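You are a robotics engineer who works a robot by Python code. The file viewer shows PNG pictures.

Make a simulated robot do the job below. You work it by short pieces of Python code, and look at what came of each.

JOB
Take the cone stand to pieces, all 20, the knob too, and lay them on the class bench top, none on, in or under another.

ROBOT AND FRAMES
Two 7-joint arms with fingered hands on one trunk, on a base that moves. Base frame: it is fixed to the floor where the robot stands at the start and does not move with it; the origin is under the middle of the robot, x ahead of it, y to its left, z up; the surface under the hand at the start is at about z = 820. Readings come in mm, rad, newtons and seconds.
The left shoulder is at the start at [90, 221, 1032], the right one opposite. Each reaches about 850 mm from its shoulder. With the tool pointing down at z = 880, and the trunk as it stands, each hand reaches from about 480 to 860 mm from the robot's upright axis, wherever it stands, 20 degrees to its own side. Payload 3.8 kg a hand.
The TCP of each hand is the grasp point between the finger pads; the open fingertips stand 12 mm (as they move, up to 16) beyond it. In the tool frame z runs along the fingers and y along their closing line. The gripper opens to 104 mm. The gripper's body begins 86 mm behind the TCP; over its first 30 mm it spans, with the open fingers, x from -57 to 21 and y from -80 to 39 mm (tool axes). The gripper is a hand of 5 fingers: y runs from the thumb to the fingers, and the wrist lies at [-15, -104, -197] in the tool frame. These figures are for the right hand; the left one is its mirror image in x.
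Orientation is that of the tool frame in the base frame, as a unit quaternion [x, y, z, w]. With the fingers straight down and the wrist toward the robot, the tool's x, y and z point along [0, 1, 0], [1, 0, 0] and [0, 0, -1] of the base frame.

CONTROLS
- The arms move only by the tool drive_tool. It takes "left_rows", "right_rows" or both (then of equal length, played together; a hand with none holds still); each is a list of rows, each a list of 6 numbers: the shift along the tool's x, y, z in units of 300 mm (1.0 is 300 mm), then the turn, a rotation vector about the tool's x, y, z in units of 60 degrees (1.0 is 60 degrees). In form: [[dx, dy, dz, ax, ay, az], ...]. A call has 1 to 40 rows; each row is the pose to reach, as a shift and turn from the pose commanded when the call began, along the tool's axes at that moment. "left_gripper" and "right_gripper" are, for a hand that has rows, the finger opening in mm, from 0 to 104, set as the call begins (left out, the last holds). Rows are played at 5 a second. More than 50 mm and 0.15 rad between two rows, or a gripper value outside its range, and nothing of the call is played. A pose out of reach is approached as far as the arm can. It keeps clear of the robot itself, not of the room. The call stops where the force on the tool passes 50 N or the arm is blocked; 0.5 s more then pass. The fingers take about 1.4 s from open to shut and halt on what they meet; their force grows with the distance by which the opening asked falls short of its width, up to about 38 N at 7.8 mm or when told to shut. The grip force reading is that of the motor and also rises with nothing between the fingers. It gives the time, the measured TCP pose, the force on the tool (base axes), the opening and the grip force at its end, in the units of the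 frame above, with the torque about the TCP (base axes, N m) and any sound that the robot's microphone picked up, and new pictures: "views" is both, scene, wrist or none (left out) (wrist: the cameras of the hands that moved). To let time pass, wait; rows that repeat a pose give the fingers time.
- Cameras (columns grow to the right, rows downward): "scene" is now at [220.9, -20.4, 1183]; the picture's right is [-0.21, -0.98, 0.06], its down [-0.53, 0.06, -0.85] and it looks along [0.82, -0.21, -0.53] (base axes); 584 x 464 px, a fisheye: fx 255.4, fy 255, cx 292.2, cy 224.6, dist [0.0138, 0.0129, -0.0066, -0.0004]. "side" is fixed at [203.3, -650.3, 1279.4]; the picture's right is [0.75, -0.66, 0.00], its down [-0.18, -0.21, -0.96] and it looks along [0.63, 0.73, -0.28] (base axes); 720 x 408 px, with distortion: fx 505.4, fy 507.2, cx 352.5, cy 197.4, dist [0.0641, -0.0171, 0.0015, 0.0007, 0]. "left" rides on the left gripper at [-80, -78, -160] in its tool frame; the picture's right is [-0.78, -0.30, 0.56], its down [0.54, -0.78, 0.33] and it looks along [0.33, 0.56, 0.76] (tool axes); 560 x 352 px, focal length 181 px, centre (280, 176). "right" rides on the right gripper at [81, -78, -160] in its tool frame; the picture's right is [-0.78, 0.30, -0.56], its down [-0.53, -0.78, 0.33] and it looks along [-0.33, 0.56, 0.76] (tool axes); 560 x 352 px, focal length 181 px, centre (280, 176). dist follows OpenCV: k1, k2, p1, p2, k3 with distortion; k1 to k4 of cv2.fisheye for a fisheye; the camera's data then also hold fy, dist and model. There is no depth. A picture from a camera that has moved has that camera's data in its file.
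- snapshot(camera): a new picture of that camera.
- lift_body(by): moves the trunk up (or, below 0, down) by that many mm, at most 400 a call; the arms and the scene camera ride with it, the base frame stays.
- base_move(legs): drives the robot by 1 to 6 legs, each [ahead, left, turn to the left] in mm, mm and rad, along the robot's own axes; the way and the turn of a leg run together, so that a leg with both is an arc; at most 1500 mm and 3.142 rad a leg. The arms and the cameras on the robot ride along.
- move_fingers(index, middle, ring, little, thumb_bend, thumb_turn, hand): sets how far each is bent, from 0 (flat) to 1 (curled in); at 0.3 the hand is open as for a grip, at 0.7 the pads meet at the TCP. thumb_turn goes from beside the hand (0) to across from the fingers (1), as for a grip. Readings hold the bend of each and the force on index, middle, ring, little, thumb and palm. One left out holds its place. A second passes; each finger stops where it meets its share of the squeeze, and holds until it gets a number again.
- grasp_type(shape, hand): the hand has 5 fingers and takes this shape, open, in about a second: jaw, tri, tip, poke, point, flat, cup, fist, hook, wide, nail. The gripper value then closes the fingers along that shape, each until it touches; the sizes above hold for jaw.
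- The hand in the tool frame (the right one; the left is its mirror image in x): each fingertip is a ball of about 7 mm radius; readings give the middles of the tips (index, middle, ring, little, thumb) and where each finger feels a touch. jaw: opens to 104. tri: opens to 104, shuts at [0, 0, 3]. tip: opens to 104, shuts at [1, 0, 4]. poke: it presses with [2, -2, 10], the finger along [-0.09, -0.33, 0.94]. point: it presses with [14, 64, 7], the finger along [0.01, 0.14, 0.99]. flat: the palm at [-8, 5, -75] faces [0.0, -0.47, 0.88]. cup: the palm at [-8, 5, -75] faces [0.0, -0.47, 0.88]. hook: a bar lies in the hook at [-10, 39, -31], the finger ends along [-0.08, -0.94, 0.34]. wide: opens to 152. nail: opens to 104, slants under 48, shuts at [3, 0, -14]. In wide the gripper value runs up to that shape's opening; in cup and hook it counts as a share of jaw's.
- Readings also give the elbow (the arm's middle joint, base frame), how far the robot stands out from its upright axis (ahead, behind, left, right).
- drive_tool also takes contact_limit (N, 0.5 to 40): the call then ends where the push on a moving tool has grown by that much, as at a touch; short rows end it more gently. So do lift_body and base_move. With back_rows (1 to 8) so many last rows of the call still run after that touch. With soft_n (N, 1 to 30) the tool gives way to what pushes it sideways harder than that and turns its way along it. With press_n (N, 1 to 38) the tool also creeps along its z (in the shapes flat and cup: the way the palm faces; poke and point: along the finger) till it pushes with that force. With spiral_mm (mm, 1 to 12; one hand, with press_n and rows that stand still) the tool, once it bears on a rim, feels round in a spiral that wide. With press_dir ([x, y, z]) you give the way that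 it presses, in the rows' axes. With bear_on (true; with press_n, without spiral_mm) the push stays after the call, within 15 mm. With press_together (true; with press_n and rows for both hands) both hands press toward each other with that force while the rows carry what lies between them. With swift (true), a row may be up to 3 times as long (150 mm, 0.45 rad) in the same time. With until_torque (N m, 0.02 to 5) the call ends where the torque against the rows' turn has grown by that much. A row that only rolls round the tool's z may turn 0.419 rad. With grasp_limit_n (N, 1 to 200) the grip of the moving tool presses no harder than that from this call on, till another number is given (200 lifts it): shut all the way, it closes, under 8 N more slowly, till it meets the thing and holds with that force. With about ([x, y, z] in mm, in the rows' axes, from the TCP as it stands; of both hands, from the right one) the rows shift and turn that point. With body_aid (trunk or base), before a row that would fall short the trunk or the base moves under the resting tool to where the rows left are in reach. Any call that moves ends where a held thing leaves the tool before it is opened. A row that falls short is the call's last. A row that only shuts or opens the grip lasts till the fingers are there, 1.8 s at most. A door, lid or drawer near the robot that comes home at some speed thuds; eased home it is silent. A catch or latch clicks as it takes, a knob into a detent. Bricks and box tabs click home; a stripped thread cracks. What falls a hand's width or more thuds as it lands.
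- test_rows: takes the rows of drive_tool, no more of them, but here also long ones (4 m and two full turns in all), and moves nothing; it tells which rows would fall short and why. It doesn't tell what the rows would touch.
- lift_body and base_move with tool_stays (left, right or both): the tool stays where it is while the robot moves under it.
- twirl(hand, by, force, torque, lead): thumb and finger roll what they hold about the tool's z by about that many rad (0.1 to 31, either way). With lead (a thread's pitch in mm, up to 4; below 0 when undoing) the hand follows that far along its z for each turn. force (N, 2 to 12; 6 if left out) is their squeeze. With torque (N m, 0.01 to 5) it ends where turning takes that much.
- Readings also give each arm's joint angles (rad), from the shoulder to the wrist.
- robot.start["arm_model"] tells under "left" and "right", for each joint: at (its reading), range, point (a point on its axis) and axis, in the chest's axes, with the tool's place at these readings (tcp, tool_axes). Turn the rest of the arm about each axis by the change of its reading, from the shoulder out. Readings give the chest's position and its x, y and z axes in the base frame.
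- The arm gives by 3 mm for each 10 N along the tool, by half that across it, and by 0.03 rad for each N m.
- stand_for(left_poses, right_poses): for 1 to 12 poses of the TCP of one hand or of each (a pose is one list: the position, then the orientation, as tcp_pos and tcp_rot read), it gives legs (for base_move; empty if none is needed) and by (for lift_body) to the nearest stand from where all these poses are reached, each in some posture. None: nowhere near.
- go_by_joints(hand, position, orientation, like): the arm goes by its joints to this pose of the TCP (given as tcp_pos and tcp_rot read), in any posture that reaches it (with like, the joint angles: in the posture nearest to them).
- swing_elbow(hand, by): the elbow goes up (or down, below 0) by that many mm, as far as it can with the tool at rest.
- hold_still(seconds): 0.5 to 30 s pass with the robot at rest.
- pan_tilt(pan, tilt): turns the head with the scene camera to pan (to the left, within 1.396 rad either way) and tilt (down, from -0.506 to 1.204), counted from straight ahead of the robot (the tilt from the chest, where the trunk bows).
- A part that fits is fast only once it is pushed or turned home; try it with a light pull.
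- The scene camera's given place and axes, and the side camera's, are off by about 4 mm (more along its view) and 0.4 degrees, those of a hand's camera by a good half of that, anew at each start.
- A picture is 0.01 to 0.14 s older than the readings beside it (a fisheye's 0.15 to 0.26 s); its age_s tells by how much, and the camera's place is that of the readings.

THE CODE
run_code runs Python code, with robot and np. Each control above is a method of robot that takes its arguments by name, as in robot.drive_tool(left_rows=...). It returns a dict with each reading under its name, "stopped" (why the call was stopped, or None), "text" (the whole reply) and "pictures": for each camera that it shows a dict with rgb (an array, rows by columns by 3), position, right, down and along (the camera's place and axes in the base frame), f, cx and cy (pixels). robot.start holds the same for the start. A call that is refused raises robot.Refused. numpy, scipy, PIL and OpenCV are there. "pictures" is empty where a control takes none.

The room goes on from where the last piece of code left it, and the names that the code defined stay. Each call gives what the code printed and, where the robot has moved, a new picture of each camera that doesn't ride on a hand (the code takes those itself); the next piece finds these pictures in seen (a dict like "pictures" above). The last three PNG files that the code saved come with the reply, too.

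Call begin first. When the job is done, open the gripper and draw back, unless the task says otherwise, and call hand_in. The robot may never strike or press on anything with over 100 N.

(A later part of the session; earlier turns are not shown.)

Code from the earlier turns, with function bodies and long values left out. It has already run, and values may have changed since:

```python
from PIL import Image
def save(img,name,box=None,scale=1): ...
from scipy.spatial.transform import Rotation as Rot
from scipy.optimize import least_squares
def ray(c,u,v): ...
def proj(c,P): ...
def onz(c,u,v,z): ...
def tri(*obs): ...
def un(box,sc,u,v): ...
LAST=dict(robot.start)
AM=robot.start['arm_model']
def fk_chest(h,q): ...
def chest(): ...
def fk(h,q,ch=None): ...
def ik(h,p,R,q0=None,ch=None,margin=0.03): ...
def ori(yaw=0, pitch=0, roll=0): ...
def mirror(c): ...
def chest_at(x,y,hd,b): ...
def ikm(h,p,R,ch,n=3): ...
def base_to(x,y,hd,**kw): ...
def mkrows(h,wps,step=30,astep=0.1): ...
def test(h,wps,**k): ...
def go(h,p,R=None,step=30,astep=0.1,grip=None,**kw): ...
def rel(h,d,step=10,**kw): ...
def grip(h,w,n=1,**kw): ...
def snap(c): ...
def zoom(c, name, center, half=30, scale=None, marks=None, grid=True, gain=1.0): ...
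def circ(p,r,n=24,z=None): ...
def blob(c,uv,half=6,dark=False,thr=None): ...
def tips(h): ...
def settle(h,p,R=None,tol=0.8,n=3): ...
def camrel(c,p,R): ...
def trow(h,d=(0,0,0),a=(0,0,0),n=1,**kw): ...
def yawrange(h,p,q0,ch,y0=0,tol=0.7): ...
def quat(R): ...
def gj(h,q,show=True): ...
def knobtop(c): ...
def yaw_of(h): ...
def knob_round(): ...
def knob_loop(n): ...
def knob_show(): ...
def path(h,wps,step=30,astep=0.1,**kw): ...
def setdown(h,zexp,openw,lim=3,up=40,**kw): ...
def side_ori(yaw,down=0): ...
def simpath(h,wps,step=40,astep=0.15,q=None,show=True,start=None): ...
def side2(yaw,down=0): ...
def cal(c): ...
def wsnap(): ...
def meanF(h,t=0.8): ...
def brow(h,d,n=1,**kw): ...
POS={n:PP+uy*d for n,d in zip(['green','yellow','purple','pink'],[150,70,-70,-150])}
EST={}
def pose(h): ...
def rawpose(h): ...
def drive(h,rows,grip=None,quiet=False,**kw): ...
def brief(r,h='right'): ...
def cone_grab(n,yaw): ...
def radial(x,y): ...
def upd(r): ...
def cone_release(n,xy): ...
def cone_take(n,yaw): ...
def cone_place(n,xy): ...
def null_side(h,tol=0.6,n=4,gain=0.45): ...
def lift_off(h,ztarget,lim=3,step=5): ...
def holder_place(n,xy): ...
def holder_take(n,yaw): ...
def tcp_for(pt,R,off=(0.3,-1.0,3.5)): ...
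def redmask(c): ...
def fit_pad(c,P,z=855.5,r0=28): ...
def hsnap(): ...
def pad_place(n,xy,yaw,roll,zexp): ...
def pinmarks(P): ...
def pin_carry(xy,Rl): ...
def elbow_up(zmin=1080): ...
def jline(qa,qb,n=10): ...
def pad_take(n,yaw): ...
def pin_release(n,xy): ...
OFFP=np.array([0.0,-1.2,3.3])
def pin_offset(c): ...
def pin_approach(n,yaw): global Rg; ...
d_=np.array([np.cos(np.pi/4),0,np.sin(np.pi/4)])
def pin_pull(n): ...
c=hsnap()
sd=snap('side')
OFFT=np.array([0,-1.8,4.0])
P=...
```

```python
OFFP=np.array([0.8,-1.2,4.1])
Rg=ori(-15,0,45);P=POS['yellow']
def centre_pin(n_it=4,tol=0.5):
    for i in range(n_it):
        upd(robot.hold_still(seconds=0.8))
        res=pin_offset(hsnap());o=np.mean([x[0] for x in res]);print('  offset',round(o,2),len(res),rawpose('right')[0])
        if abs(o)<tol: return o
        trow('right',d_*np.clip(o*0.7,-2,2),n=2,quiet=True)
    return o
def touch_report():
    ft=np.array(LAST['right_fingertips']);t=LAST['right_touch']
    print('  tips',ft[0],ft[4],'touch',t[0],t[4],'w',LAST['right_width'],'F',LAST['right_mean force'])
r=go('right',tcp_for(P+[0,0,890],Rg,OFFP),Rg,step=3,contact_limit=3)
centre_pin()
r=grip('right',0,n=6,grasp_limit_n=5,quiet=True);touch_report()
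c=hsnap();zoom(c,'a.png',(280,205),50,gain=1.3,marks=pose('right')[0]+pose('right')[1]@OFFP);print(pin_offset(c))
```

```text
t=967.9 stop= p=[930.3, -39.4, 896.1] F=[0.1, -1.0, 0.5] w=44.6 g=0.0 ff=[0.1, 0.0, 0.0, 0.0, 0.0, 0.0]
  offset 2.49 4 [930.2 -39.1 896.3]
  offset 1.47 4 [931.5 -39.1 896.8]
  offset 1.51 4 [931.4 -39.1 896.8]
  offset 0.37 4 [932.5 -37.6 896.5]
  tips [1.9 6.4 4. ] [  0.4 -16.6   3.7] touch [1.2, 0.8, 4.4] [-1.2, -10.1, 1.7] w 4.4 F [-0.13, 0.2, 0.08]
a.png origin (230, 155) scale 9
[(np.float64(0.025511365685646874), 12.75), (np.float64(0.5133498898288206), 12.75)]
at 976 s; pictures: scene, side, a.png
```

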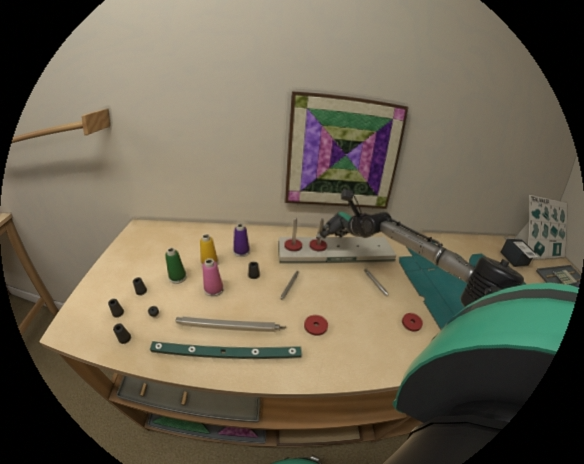

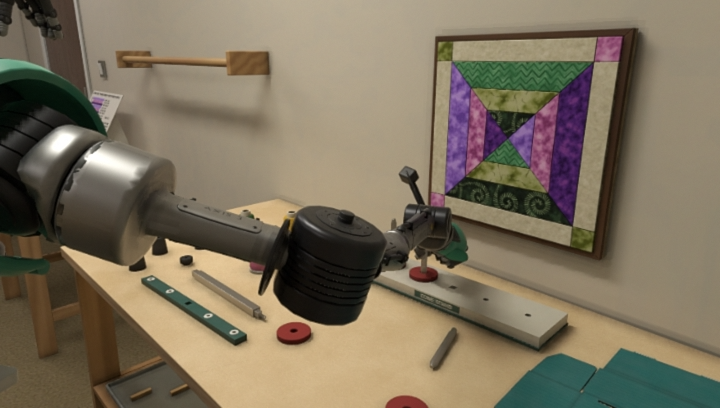

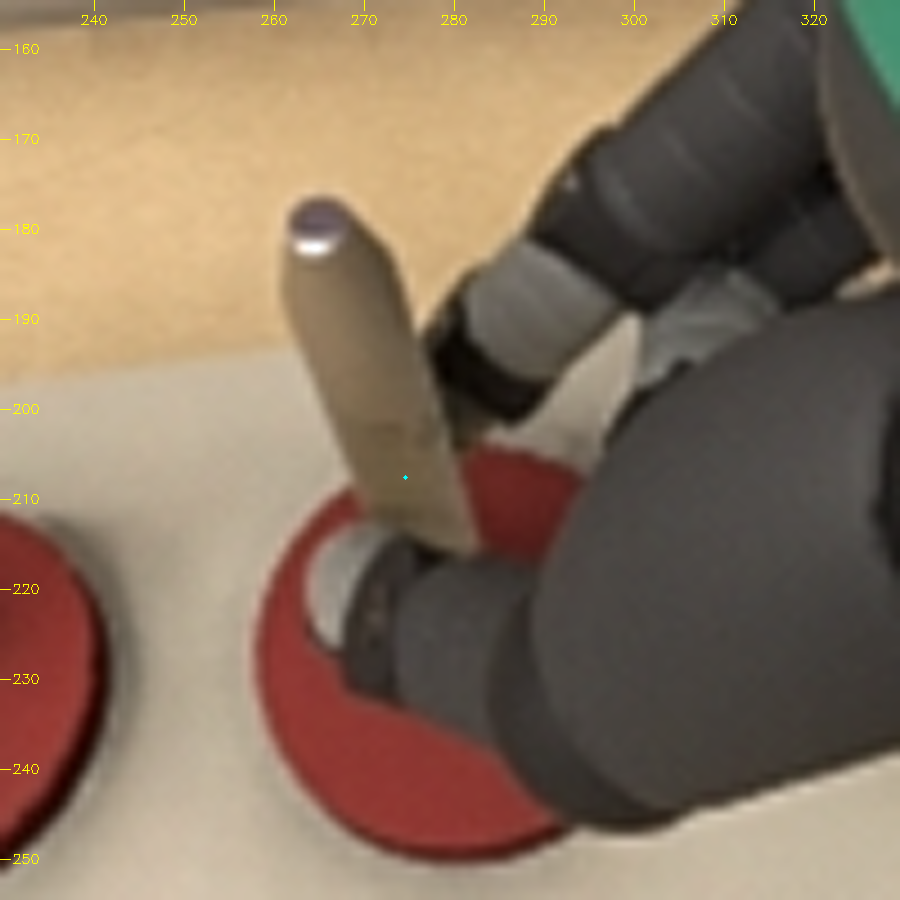

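```python
u_=np.array([np.sin(np.pi/4),0,-np.cos(np.pi/4)])
def feel(k=3):
    T=[];Fq=[]
    for i in range(k):
        r=upd(robot.hold_still(seconds=0.5));T.append([r['right_touch'][0],r['right_touch'][4]])
    T=np.mean(np.array(T,float),0);ft=np.array(r['right_fingertips'])[[0,4]]
    print('  touch',T.round(1).tolist(),'tips',ft.tolist(),'y mid',T[:,1].mean().round(1),'d abs',(T@d_).round(1),'d rel',((T-ft)@d_).round(1),'w',r['right_width'],'F',r['right_mean force'])
    return T,ft
feel()
r=grip('right',32,n=4,quiet=True)
r=trow('right',np.array([0,-3.3,0])-d_*1.7-u_*3,n=4,quiet=True)
upd(robot.hold_still(seconds=1.0));print(pin_offset(hsnap()),rawpose('right')[0])
r=grip('right',0,n=6,grasp_limit_n=5,quiet=True);feel()
c=hsnap();zoom(c,'a.png',(280,205),50,gain=1.3,marks=pose('right')[0]+pose('right')[1]@OFFP);print(pin_offset(c))
```

```text
touch [[0.3, 0.7, 4.0], [-1.1, -10.2, 2.2]] tips [[1.9, 6.4, 4.0], [0.4, -16.6, 3.7]] y mid -4.8 d abs [3.  0.8] d rel [-1.2 -2.1] w 4.4 F [-0.36, 0.18, 0.09]
[(np.float64(0.46840869956913844), 12.75), (np.float64(0.5033011542343473), 12.5), (np.float64(0.5133498898288386), 12.25), (np.float64(0.6627809559619372), 11.75), (np.float64(0.4589230931014978), 11.75)] [927.5 -38.  892.8]
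  touch [[-0.1, 4.0, 5.0], [1.1, -8.1, 2.9]] tips [[1.4, 7.7, 5.0], [0.0, -13.7, 3.1]] y mid -2.0 d abs [3.5 2.9] d rel [-1.1  0.7] w 4.4 F [1.43, -0.18, 0.44]
a.png origin (230, 155) scale 9
[(np.float64(1.2523224178607373), 12.5), (np.float64(1.4588807313316021), 12.5), (np.float64(2.6160190563588674), 14.0)]
at 985 s; pictures: scene, side, a.png
```

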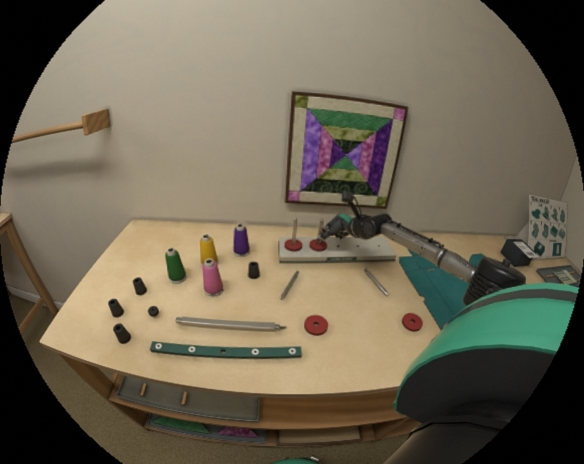

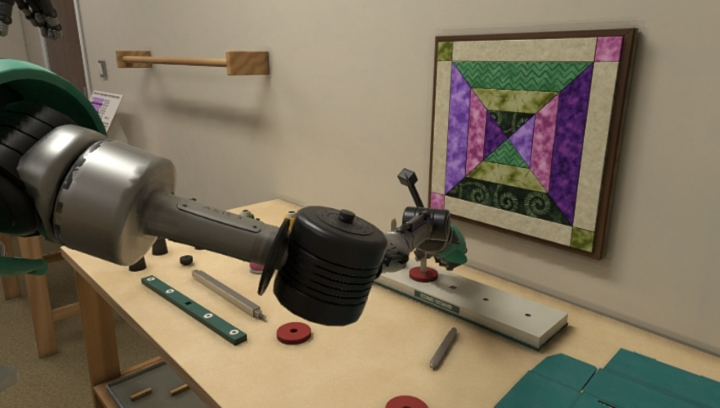

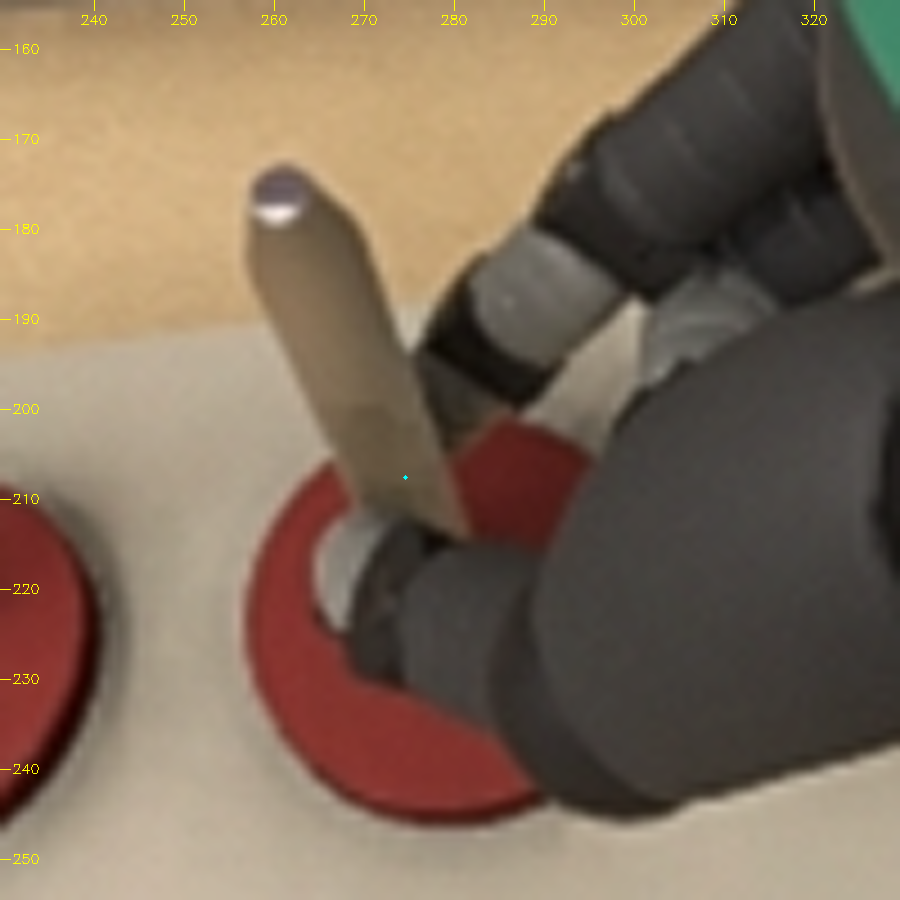

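```python
def pin_loosen():
    r=grip('right',0,n=6,grasp_limit_n=13,quiet=True);feel(2)
    for i in range(7):
        r=brow('right',[0,0,1.5],n=2,quiet=True)
        F,T=meanF('right',0.5);print(F,rawpose('right')[0],LAST['right_width'],LAST['right_fingertips'][0])
        assert F[2]>-13 and LAST['right_width']>3.5 and np.hypot(F[0],F[1])<4
    assert F[2]>-5.5
    r=grip('right',0,n=5,grasp_limit_n=5,quiet=True);feel(2)
    c=hsnap();zoom(c,'a.png',(280,205),50,gain=1.3,marks=pose('right')[0]+pose('right')[1]@OFFP)
pin_loosen()
```

```text
touch [[1.5, 4.2, 4.2], [1.0, -8.5, 2.8]] tips [[1.0, 7.8, 4.0], [0.7, -13.4, 3.3]] y mid -2.2 d abs [4.  2.7] d rel [ 0.5 -0.1] w 5.1 F [1.29, 0.27, -0.2]
[ 1.2  -0.23 -2.85] [929.5 -35.7 893.2] 5.1 [1.0, 7.8, 4.0]
[ 0.3  -0.73 -4.57] [929.5 -37.3 893. ] 4.9 [1.0, 7.8, 4.0]
[ 0.2  -0.66 -7.47] [929.1 -36.1 894.2] 4.7 [1.0, 7.8, 4.0]
[ 0.83  4.61 -3.18] [929.9 -33.3 900.6] 1.3 [3.6, 3.0, 4.4]
Traceback (most recent call last):
  File "code92", line 11, in <module>
    pin_loosen()
    ~~~~~~~~~~^^
  File "code92", line 7, in pin_loosen
    assert F[2]>-13 and LAST['right_width']>3.5 and np.hypot(F[0],F[1])<4
           ^^^^^^^^^^^^^^^^^^^^^^^^^^^^^^^^^^^^^^^^^^^^^^^^^^^^^^^^^^^^^^
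AssertionError
at 992 s; pictures: scene, side
```

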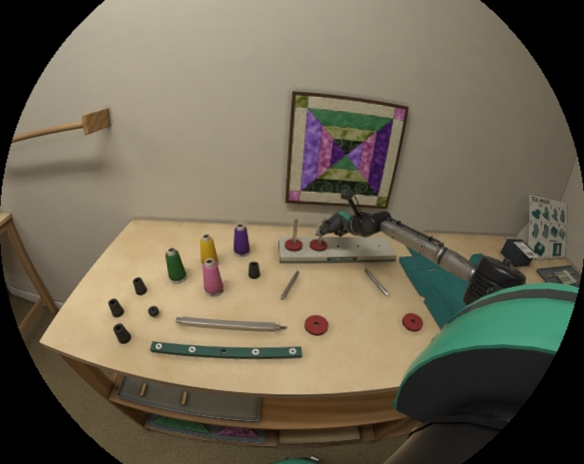

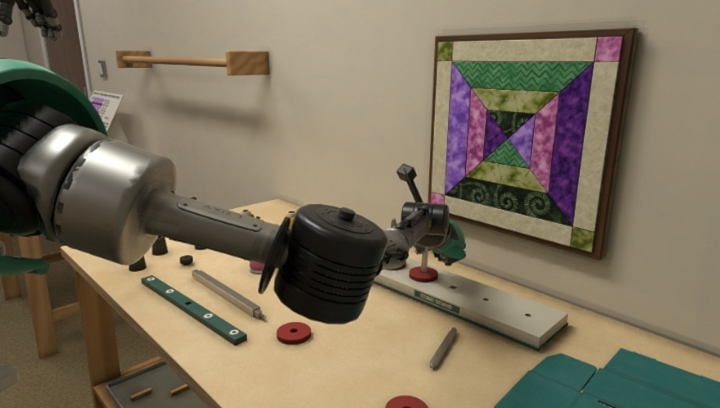

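```python
c=hsnap();a=zoom(c,None,(280,205),45,gain=1.3,scale=7)
r=grip('right',45,n=6);EST.clear()
upd(robot.hold_still(seconds=0.6))
c=hsnap();b=zoom(c,None,(280,205),45,marks=np.vstack([pinmarks(P),tips('right')[[0,4]]]),gain=1.3,scale=7)
Image.fromarray(np.hstack([a,b])).save('a.png')
r=go('right',pose('right')[0]+[0,-10,95],Rg,step=8,contact_limit=3)
sd=snap('side');zoom(sd,'b.png',(410,250),45,gain=1.3)
sc=snap('scene');zoom(sc,'c.png',P+[0,40,900],30,gain=1.3)
```

```text
t=994.8 stop= p=[929.1, -33.6, 900.0] F=[0.32, 0.87, -0.73] w=45.7 g=0.0 ff=[0.0, 0.0, 0.1, 0.0, 0.0, 0.0]
t=999.7 stop= p=[928.6, -45.1, 994.0] F=[-0.7, 0.1, -0.4] w=45.7 g=0.1 ff=[0.0, 0.1, 0.0, 0.1, 0.2, 0.1]
b.png origin (365, 205) scale 10
c.png origin (278, 203) scale 15
at 1000 s; pictures: scene, side, a.png, b.png, c.png
```

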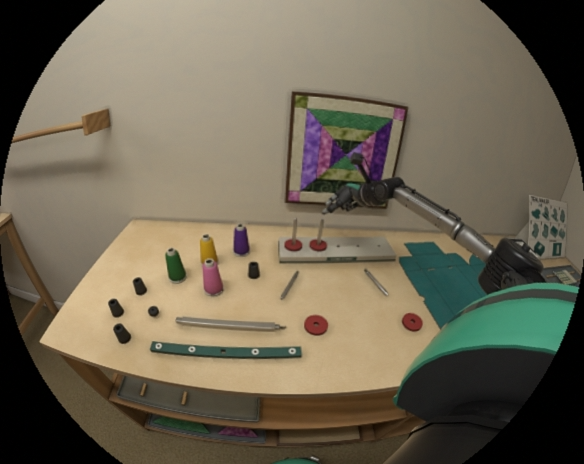

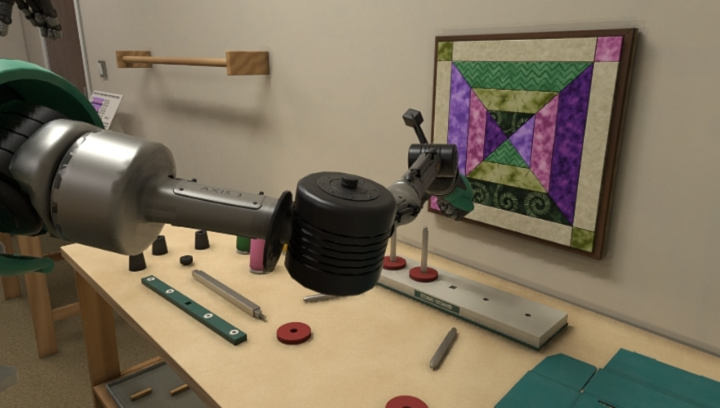

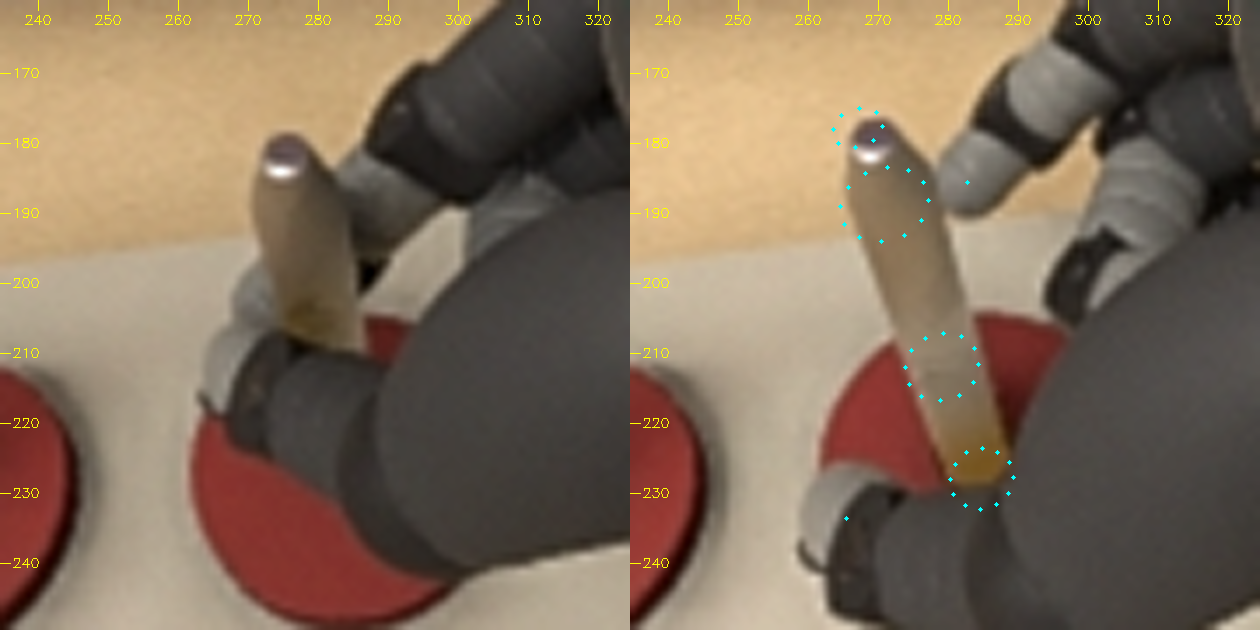

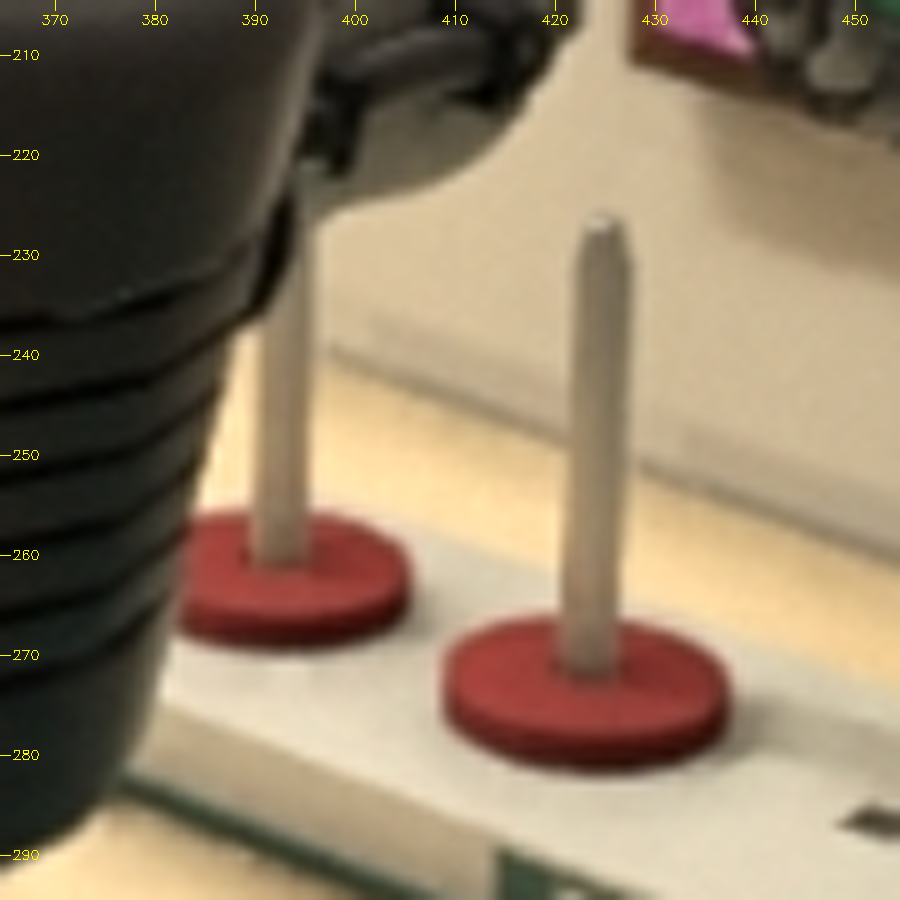

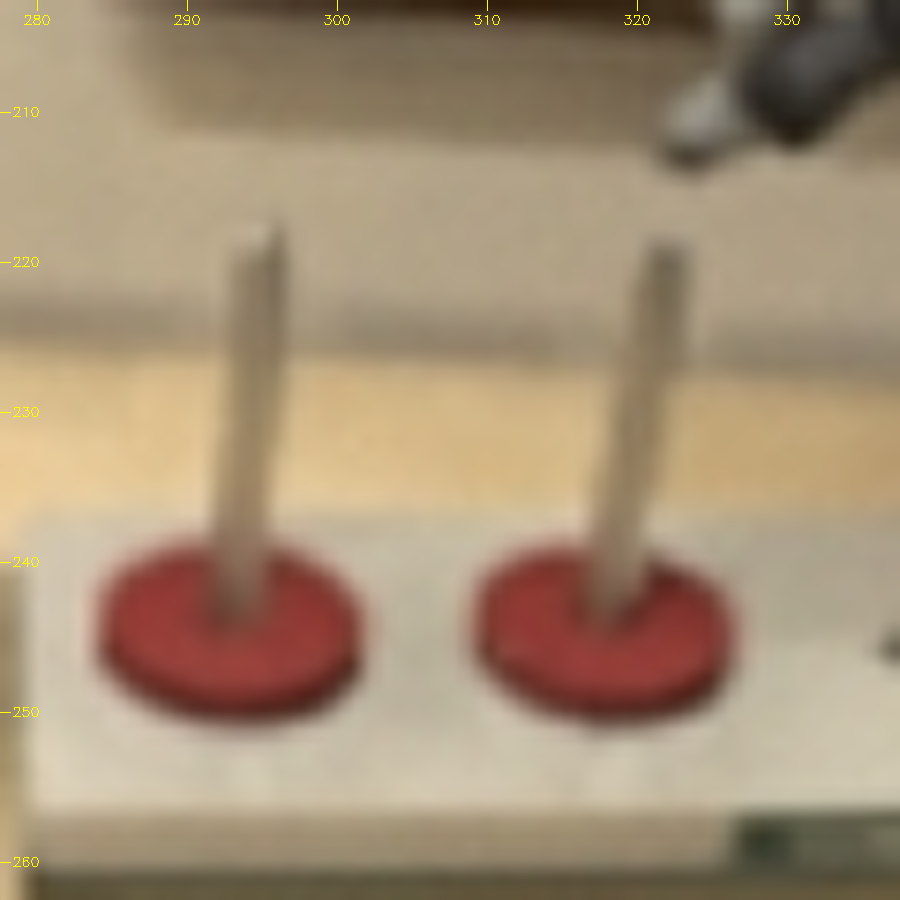

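```python
def pin_engage(P,Rg,z=890,want_d=3.9):
    r=go('right',tcp_for(P+[0,0,925],Rg,OFFP),Rg,step=10,contact_limit=3,grip=40,quiet=True);assert not r['stopped']
    r=go('right',tcp_for(P+[0,0,z],Rg,OFFP),Rg,step=6,contact_limit=3,quiet=True);assert not r['stopped']
    centre_pin(3,0.9)
    for k in range(4):
        r=grip('right',0,n=6,grasp_limit_n=4,quiet=True);T,ft=feel()
        ey=T[:,1].mean()+1.2;ed=(T@d_).mean()-want_d
        if abs(ey)<1.2 and abs(ed)<0.7: return True
        r=grip('right',28,n=4,quiet=True)
        trow('right',np.array([0,ey*0.8,0])+d_*ed*0.8,n=2,quiet=True);upd(robot.hold_still(seconds=0.8))
    return False
print(pin_engage(P,Rg,892))
c=hsnap();zoom(c,'a.png',(280,205),50,gain=1.3,marks=pose('right')[0]+pose('right')[1]@OFFP)
```

```text
offset 0.53 5 [927.  -38.9 895.5]
  touch [[1.8, 3.9, 5.1], [2.1, -7.4, 4.2]] tips [[0.6, 9.7, 4.8], [-0.9, -12.7, 2.3]] y mid -1.7 d abs [4.9 4.5] d rel [1.1 3.5] w 6.3 F [1.58, -0.83, 0.08]
  touch [[1.1, 6.1, 4.1], [1.3, -4.8, 3.7]] tips [[1.5, 11.2, 4.2], [0.0, -10.8, 2.4]] y mid 0.6 d abs [3.7 3.6] d rel [-0.4  1.9] w 9.7 F [-0.67, 0.03, -0.09]
  touch [[1.6, 4.0, 4.7], [0.7, -7.4, 5.2]] tips [[1.0, 8.9, 4.9], [-0.6, -12.3, 3.9]] y mid -1.7 d abs [4.5 4.1] d rel [0.3 1.8] w 2.5 F [0.53, -0.45, 0.75]
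True
a.png origin (230, 155) scale 9
at 1025 s; pictures: scene, side, a.png
```

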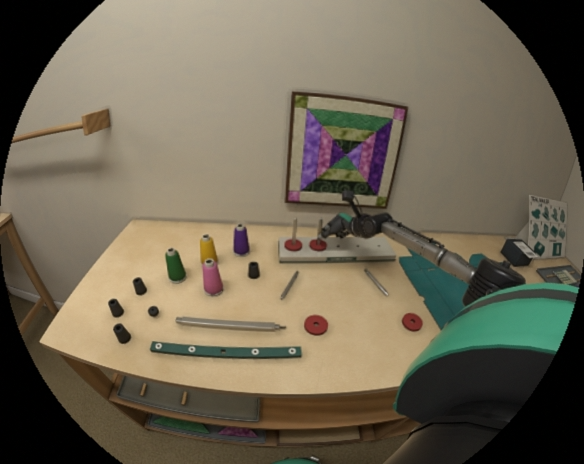

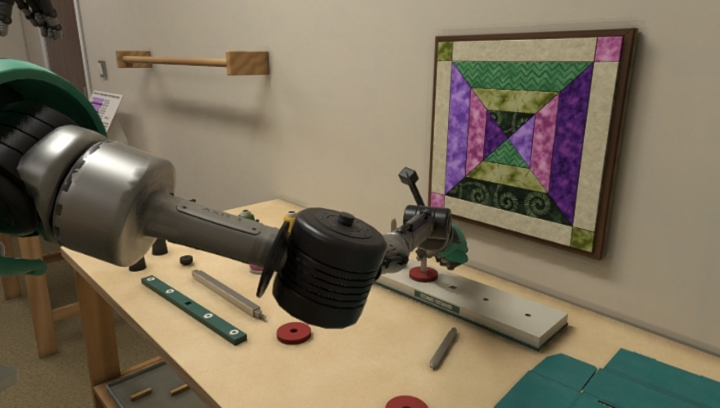

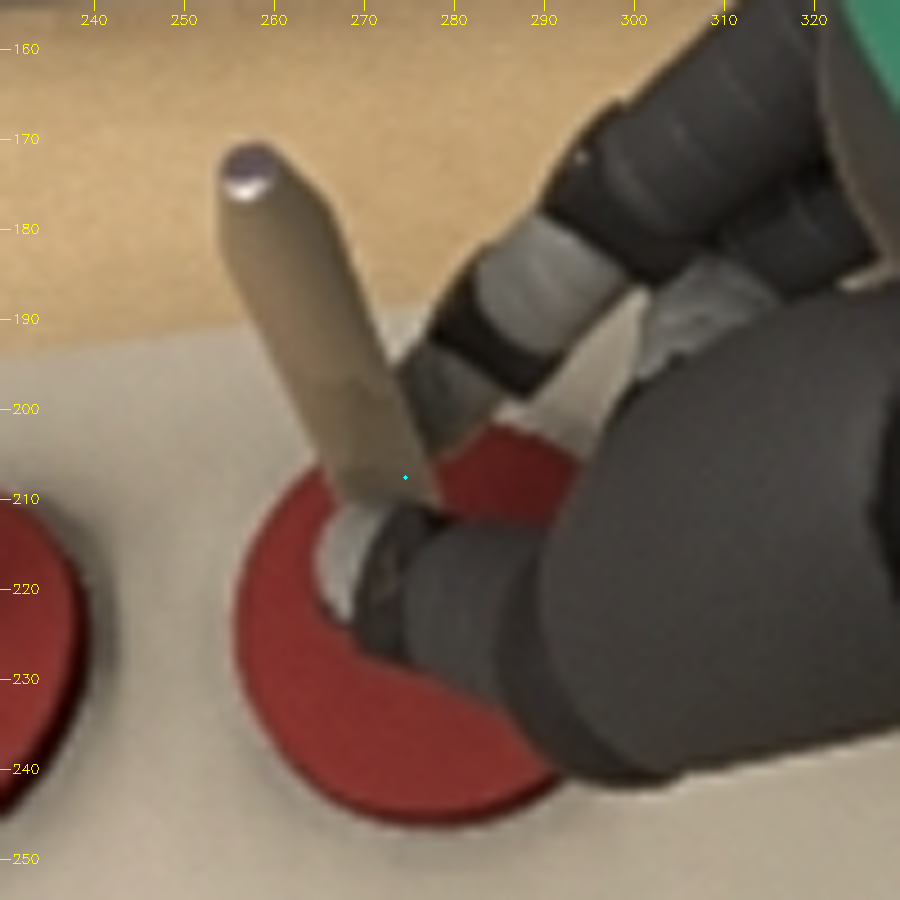

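```python
def gap(): 
    ft=np.array(LAST['right_fingertips']);return ft[0,1]-ft[4,1]
def pin_loosen(force=16,n=6):
    r=grip('right',0,n=6,grasp_limit_n=force,quiet=True);feel(1)
    for i in range(n):
        r=brow('right',[0,0,1.5],n=2,quiet=True)
        F,T=meanF('right',0.5);print(F,rawpose('right')[0],LAST['right_width'],round(gap(),1),LAST['right_touch'][0],LAST['right_touch'][4])
        if not(F[2]>-13 and gap()>16.5 and np.hypot(F[0],F[1])<4): return False
    return F[2]>-5.5
ok=pin_loosen();print(ok)
c=hsnap();zoom(c,'a.png',(280,205),50,gain=1.3,marks=pose('right')[0]+pose('right')[1]@OFFP)
```

```text
touch [[3.1, 2.1, 6.0], [0.4, -2.9, 6.6]] tips [[2.3, 6.5, 5.1], [-2.0, -4.6, 2.3]] y mid -0.4 d abs [6.4 4.9] d rel [1.2 4.7] w 0.0 F [-0.45, -4.8, 0.48]
[-0.31 -5.78 -0.52] [929.3 -41.8 894.6] 0.0 11.1 [2.2, 2.3, 5.4] [0.5, -2.4, 7.2]
False
a.png origin (230, 155) scale 9
at 1028 s; pictures: scene, side, a.png
```

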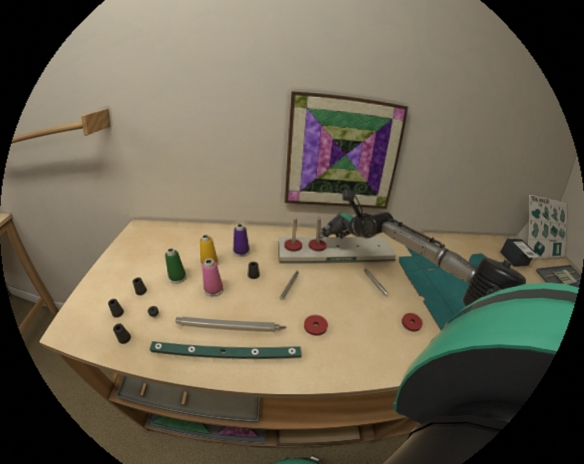

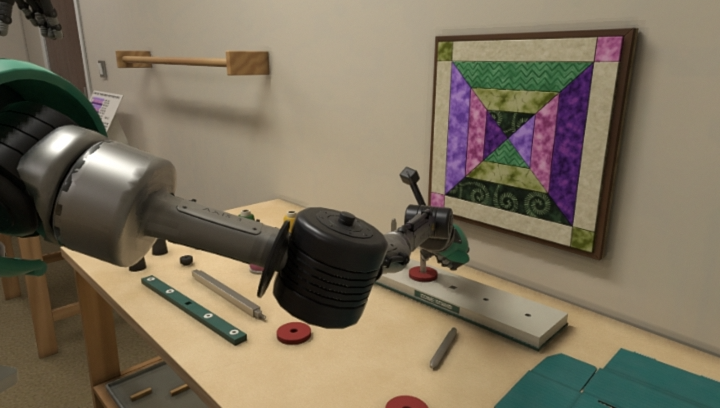

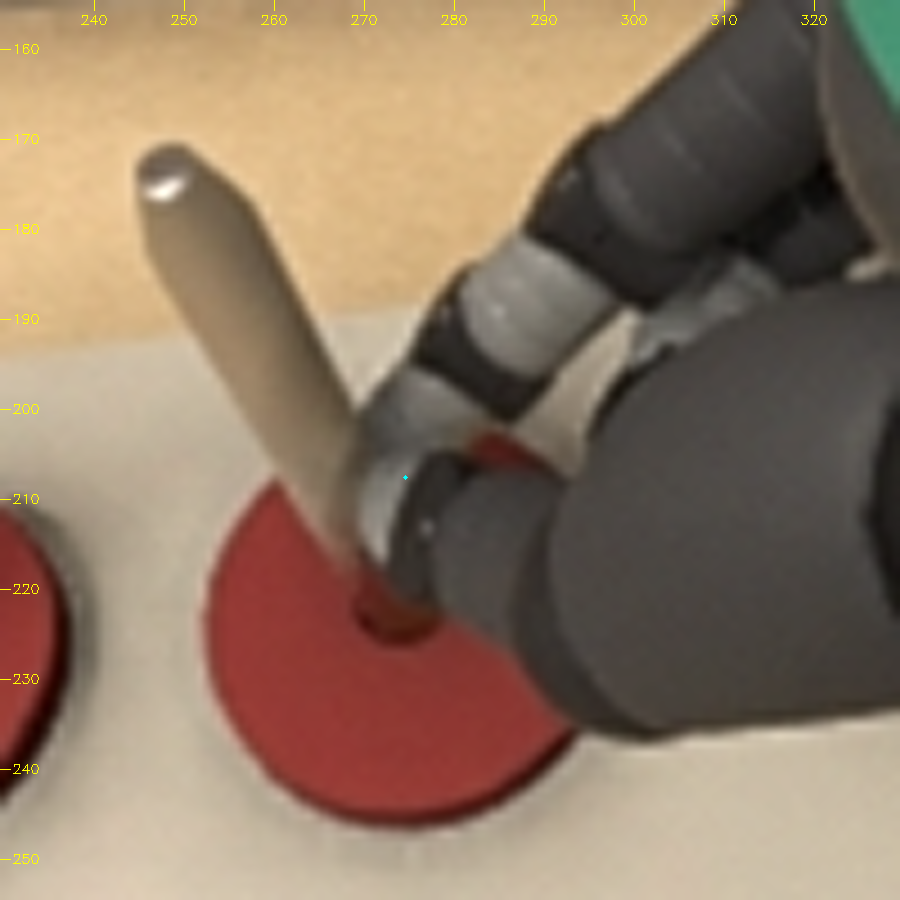

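```python
r=grip('right',40,n=6,quiet=True);EST.clear()
r=go('right',pose('right')[0]+[0,-10,95],Rg,step=8,contact_limit=3)
sd=snap('side');zoom(sd,'b.png',(410,250),45,gain=1.3)
def ik_el(h,p,R,q0,ez):
    rg=np.array(AM[h]['range']);lo=rg[:,0]+0.02;hi=rg[:,1]-0.02;q0=np.clip(q0,lo+1e-3,hi-1e-3)
    def f(q):
        a,B,pts=fk(h,q);return np.r_[a-p,200*Rot.from_matrix(B@R.T).as_rotvec(),0.05*(pts[3][2]-ez),0.2*(q-q0)]
    s_=least_squares(f,q0,bounds=(lo,hi),max_nfev=80);return s_.x,np.linalg.norm(s_.fun[:6]),fk(h,s_.x)[2][3]
for n in('yellow','green'):
  for roll in (70,80):
    for yw in (-75,-60,-45):
      for ez in (1000,1070):
        R=ori(yw,0,roll);q,e,el=ik_el('right',tcp_for(POS[n]+[0,0,915],R,OFFT),R,np.array([0.3,1.0,-0.2,1.6,-0.2,-0.8,2.6]),ez)
        print(n,roll,yw,q,round(e,1),el.round())
```

```text
t=1034.9 stop= p=[928.0, -50.0, 991.6] F=[0.0, -0.2, 0.3] w=39.6 g=0.1 ff=[0.1, 0.0, 0.0, 0.0, 0.1, 0.1]
b.png origin (365, 205) scale 10
yellow 70 -75 [ 0.54  0.85 -0.53  1.49 -0.36 -1.29  2.89] 0.0 [ 486. -221. 1000.]
yellow 70 -75 [ 0.65  0.94 -0.72  1.49 -0.27 -1.32  2.98] 0.2 [ 499. -229. 1024.]
yellow 70 -60 [ 0.32  0.92 -0.31  1.57 -0.32 -0.96  2.77] 0.0 [ 461. -257. 1000.]
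yellow 70 -60 [ 0.5   1.1  -0.64  1.57 -0.24 -1.01  2.98] 0.1 [ 485. -272. 1045.]
yellow 70 -45 [ 0.17  0.93 -0.11  1.55 -0.18 -0.58  2.56] 0.0 [ 443. -277. 1000.]
yellow 70 -45 [ 0.35  1.2  -0.52  1.55 -0.25 -0.64  2.98] 0.0 [ 472. -297. 1063.]
yellow 80 -75 [ 0.41  0.68 -0.32  1.44 -0.7  -1.16  2.98] 0.2 [ 457. -199.  960.]
yellow 80 -75 [ 0.42  0.68 -0.33  1.44 -0.69 -1.16  2.98] 0.6 [ 457. -200.  961.]
yellow 80 -60 [ 0.26  0.8  -0.23  1.52 -0.62 -0.85  2.98] 0.2 [ 443. -244.  973.]
yellow 80 -60 [ 0.26  0.81 -0.23  1.52 -0.61 -0.85  2.98] 0.5 [ 443. -244.  974.]
yellow 80 -45 [ 0.15  0.88 -0.11  1.49 -0.58 -0.48  2.98] 0.1 [ 434. -270.  986.]
yellow 80 -45 [ 0.15  0.88 -0.12  1.49 -0.57 -0.48  2.98] 0.5 [ 435. -271.  987.]
green 70 -75 [ 0.75  0.72 -0.75  1.38 -0.38 -1.4   2.92] 0.0 [ 507. -166. 1000.]
green 70 -75 [ 0.83  0.77 -0.89  1.38 -0.3  -1.42  2.98] 0.3 [ 518. -171. 1017.]
green 70 -60 [ 0.58  0.84 -0.6   1.52 -0.35 -1.1   2.83] 0.0 [ 490. -213. 1000.]
green 70 -60 [ 0.76  0.96 -0.9   1.52 -0.24 -1.15  2.98] 0.2 [ 511. -222. 1037.]
green 70 -45 [ 0.42  0.9  -0.41  1.54 -0.27 -0.74  2.67] 0.0 [ 472. -243. 1000.]
green 70 -45 [ 0.69  1.1  -0.87  1.54 -0.23 -0.8   2.98] 0.1 [ 501. -258. 1056.]
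green 80 -75 [ 0.58  0.54 -0.47  1.33 -0.76 -1.25  2.98] 0.2 [ 472. -143.  957.]
green 80 -75 [ 0.58  0.54 -0.48  1.33 -0.75 -1.26  2.98] 0.5 [ 473. -144.  957.]
green 80 -60 [ 0.46  0.71 -0.44  1.46 -0.65 -0.99  2.98] 0.2 [ 465. -199.  967.]
green 80 -60 [ 0.46  0.72 -0.45  1.47 -0.64 -0.99  2.98] 0.5 [ 466. -199.  968.]
green 80 -45 [ 0.36  0.82 -0.36  1.49 -0.59 -0.64  2.98] 0.1 [ 458. -235.  981.]
green 80 -45 [ 0.36  0.83 -0.36  1.49 -0.59 -0.64  2.98] 0.5 [ 459. -236.  982.]
at 1035 s; pictures: scene, side, b.png
```

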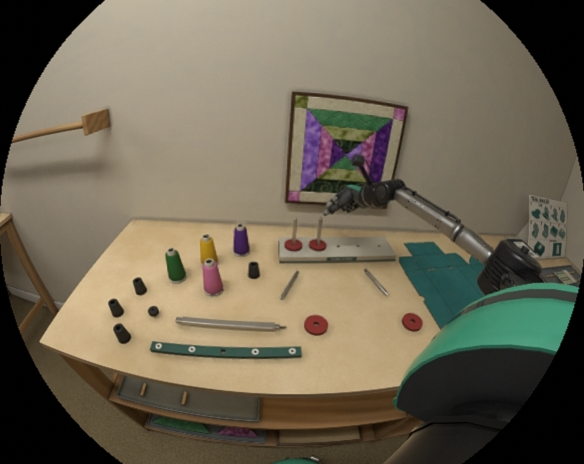

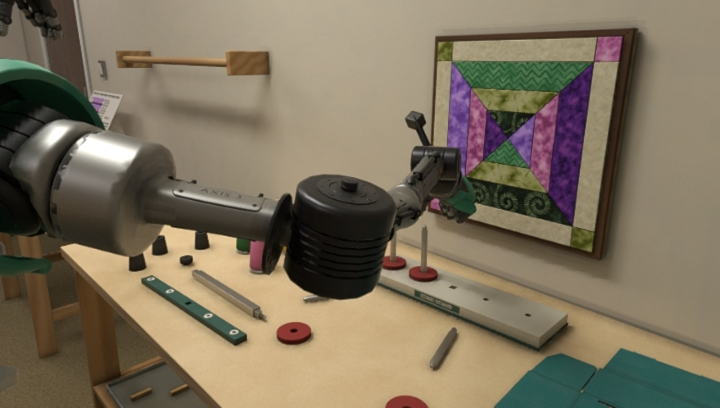

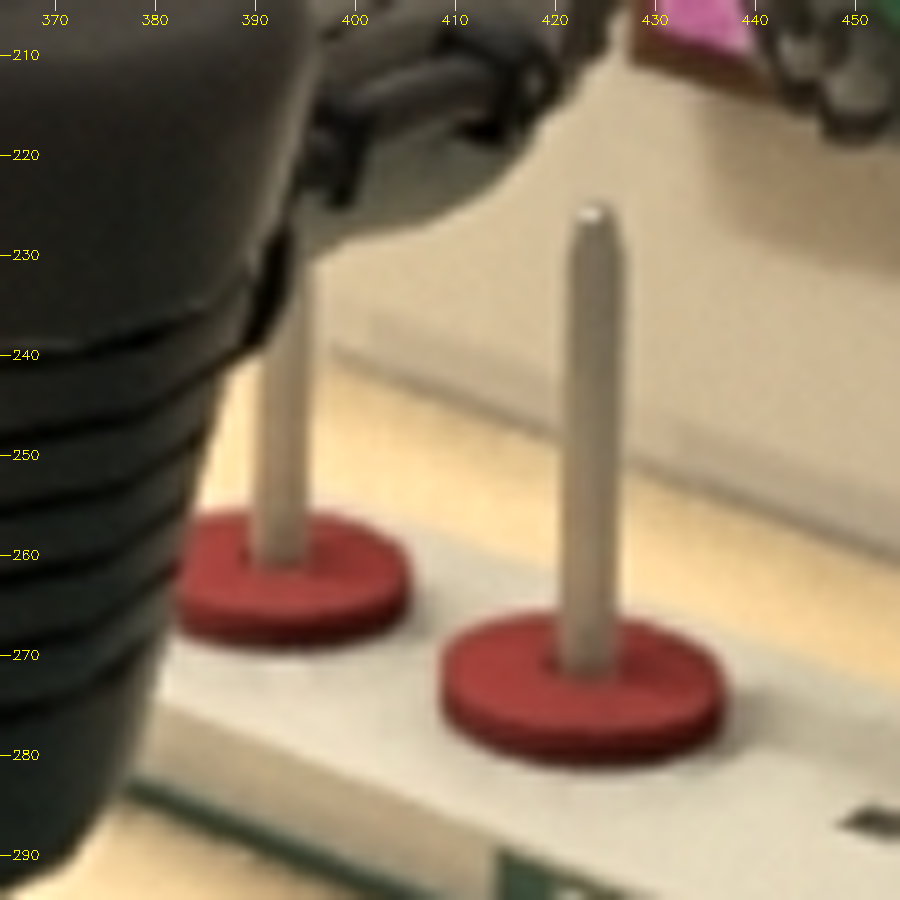

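```python
ROLL=72
u_=np.array([np.sin(np.radians(ROLL)),0,-np.cos(np.radians(ROLL))]);d_=np.array([np.cos(np.radians(ROLL)),0,np.sin(np.radians(ROLL))])
OFFT=np.array([0,-2.0,3.6])
Rg=ori(-52,0,ROLL);P=POS['yellow']
r=go('right',[900,-60,1020],ori(-35,0,45),step=20,quiet=True)
r=upd(robot.grasp_type(shape='tri',hand='right'))
print(test('right',[(tcp_for(P+[0,0,1000],Rg,OFFT),Rg),(tcp_for(P+[0,0,915],Rg,OFFT),Rg)],step=15,astep=0.05)['text'])
r=go('right',tcp_for(P+[0,0,1000],Rg,OFFT),Rg,step=15,astep=0.05,grip=42);print(r['right_joint angles'],r['right_elbow'])
c=hsnap();zoom(c,'a.png',(265,225),70,marks=np.vstack([pinmarks(P),tips('right')[[0,1,4]]]),gain=1.3)
```

```text
every row is in reach
right fingertips at the last pose, as now bent (base frame): [[966.0, -78.0, 924.0], [963.0, -82.0, 906.0], [874.0, -68.0, 909.0], [865.0, -73.0, 901.0], [890.0, 11.0, 916.0]]
t=1040.7 stop= p=[925.3, -36.7, 1000.2] F=[-0.4, -0.5, 0.1] w=40.5 g=0.0 ff=[0.1, 0.0, 0.1, 0.0, 0.0, 0.0]
[0.356, 1.239, -0.377, 1.714, -0.066, -0.864, 2.824] [472.7, -298.7, 1078.9]
a.png origin (195, 155) scale 6
at 1041 s; pictures: scene, side, a.png
```

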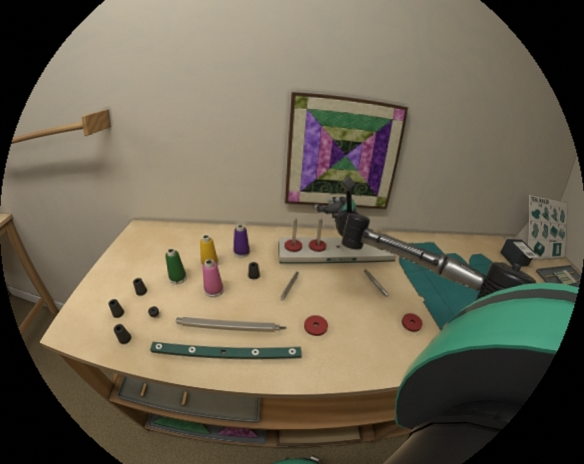

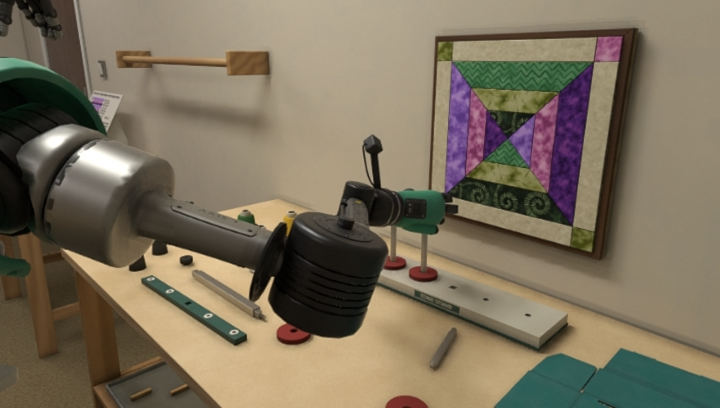

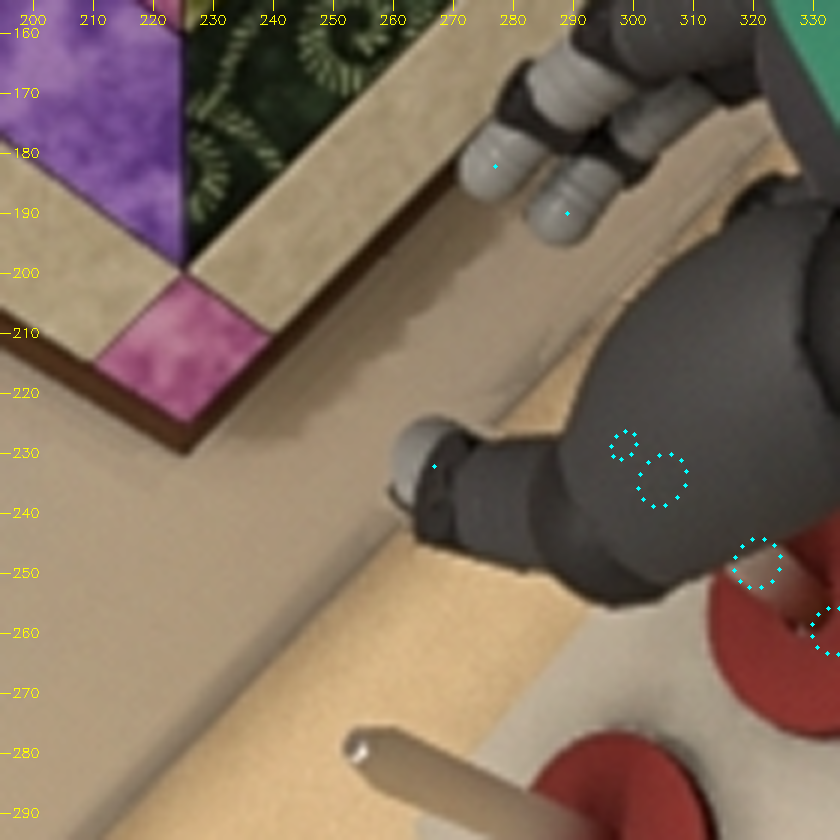

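```python
r=go('right',tcp_for(P+[0,0,918],Rg,OFFT),Rg,step=5,contact_limit=2.5);print(r['right_joint angles'],r['right_elbow'])
assert not r['stopped']
upd(robot.hold_still(seconds=0.8))
c=hsnap();a=zoom(c,None,(275,205),45,marks=np.vstack([pinmarks(P),circ(P+[0,0,918],6,12),pose('right')[0]+pose('right')[1]@OFFT]),gain=1.3,scale=7)
def feel3(k=3):
    T=[]
    for i in range(k):
        r=upd(robot.hold_still(seconds=0.5));T.append([[np.nan]*3 if r['right_touch'][j] is None else r['right_touch'][j] for j in (0,1,4)])
    T=np.nanmean(np.array(T,float),0);ft=np.array(r['right_fingertips'])[[0,1,4]]
    print('  touch',T.round(1).tolist(),'tips',ft.tolist(),'\n  d abs',(T@d_).round(1),'d tips',(ft@d_).round(1),'w',r['right_width'],'F',r['right_mean force'],r['right_finger forces'])
    return T,ft
r=grip('right',0,n=6,grasp_limit_n=5,quiet=True);feel3()
c=hsnap();b=zoom(c,None,(275,205),45,gain=1.3,scale=7);Image.fromarray(np.hstack([a,b])).save('a.png')
```

```text
t=1044.5 stop= p=[925.9, -35.8, 920.0] F=[-0.8, -0.5, 0.2] w=40.5 g=0.0 ff=[0.1, 0.0, 0.1, 0.0, 0.0, 0.1]
[0.195, 0.824, -0.077, 1.576, -0.319, -0.707, 2.597] [432.8, -255.4, 975.5]
  touch [[8.6, 2.6, 3.8], [-7.8, 3.0, 5.8], [1.0, -8.1, 4.2]] tips [[10.7, 8.6, 4.3], [-8.4, 7.6, 4.4], [0.7, -13.8, 2.8]] 
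  d abs [6.2 3.1 4.3] d tips [7.4 1.6 2.9] w 3.8 F [-0.43, -1.09, -0.14] [3.3, 4.0, 0.0, 0.0, 6.2, 0.1]
at 1049 s; pictures: scene, side, a.png
```

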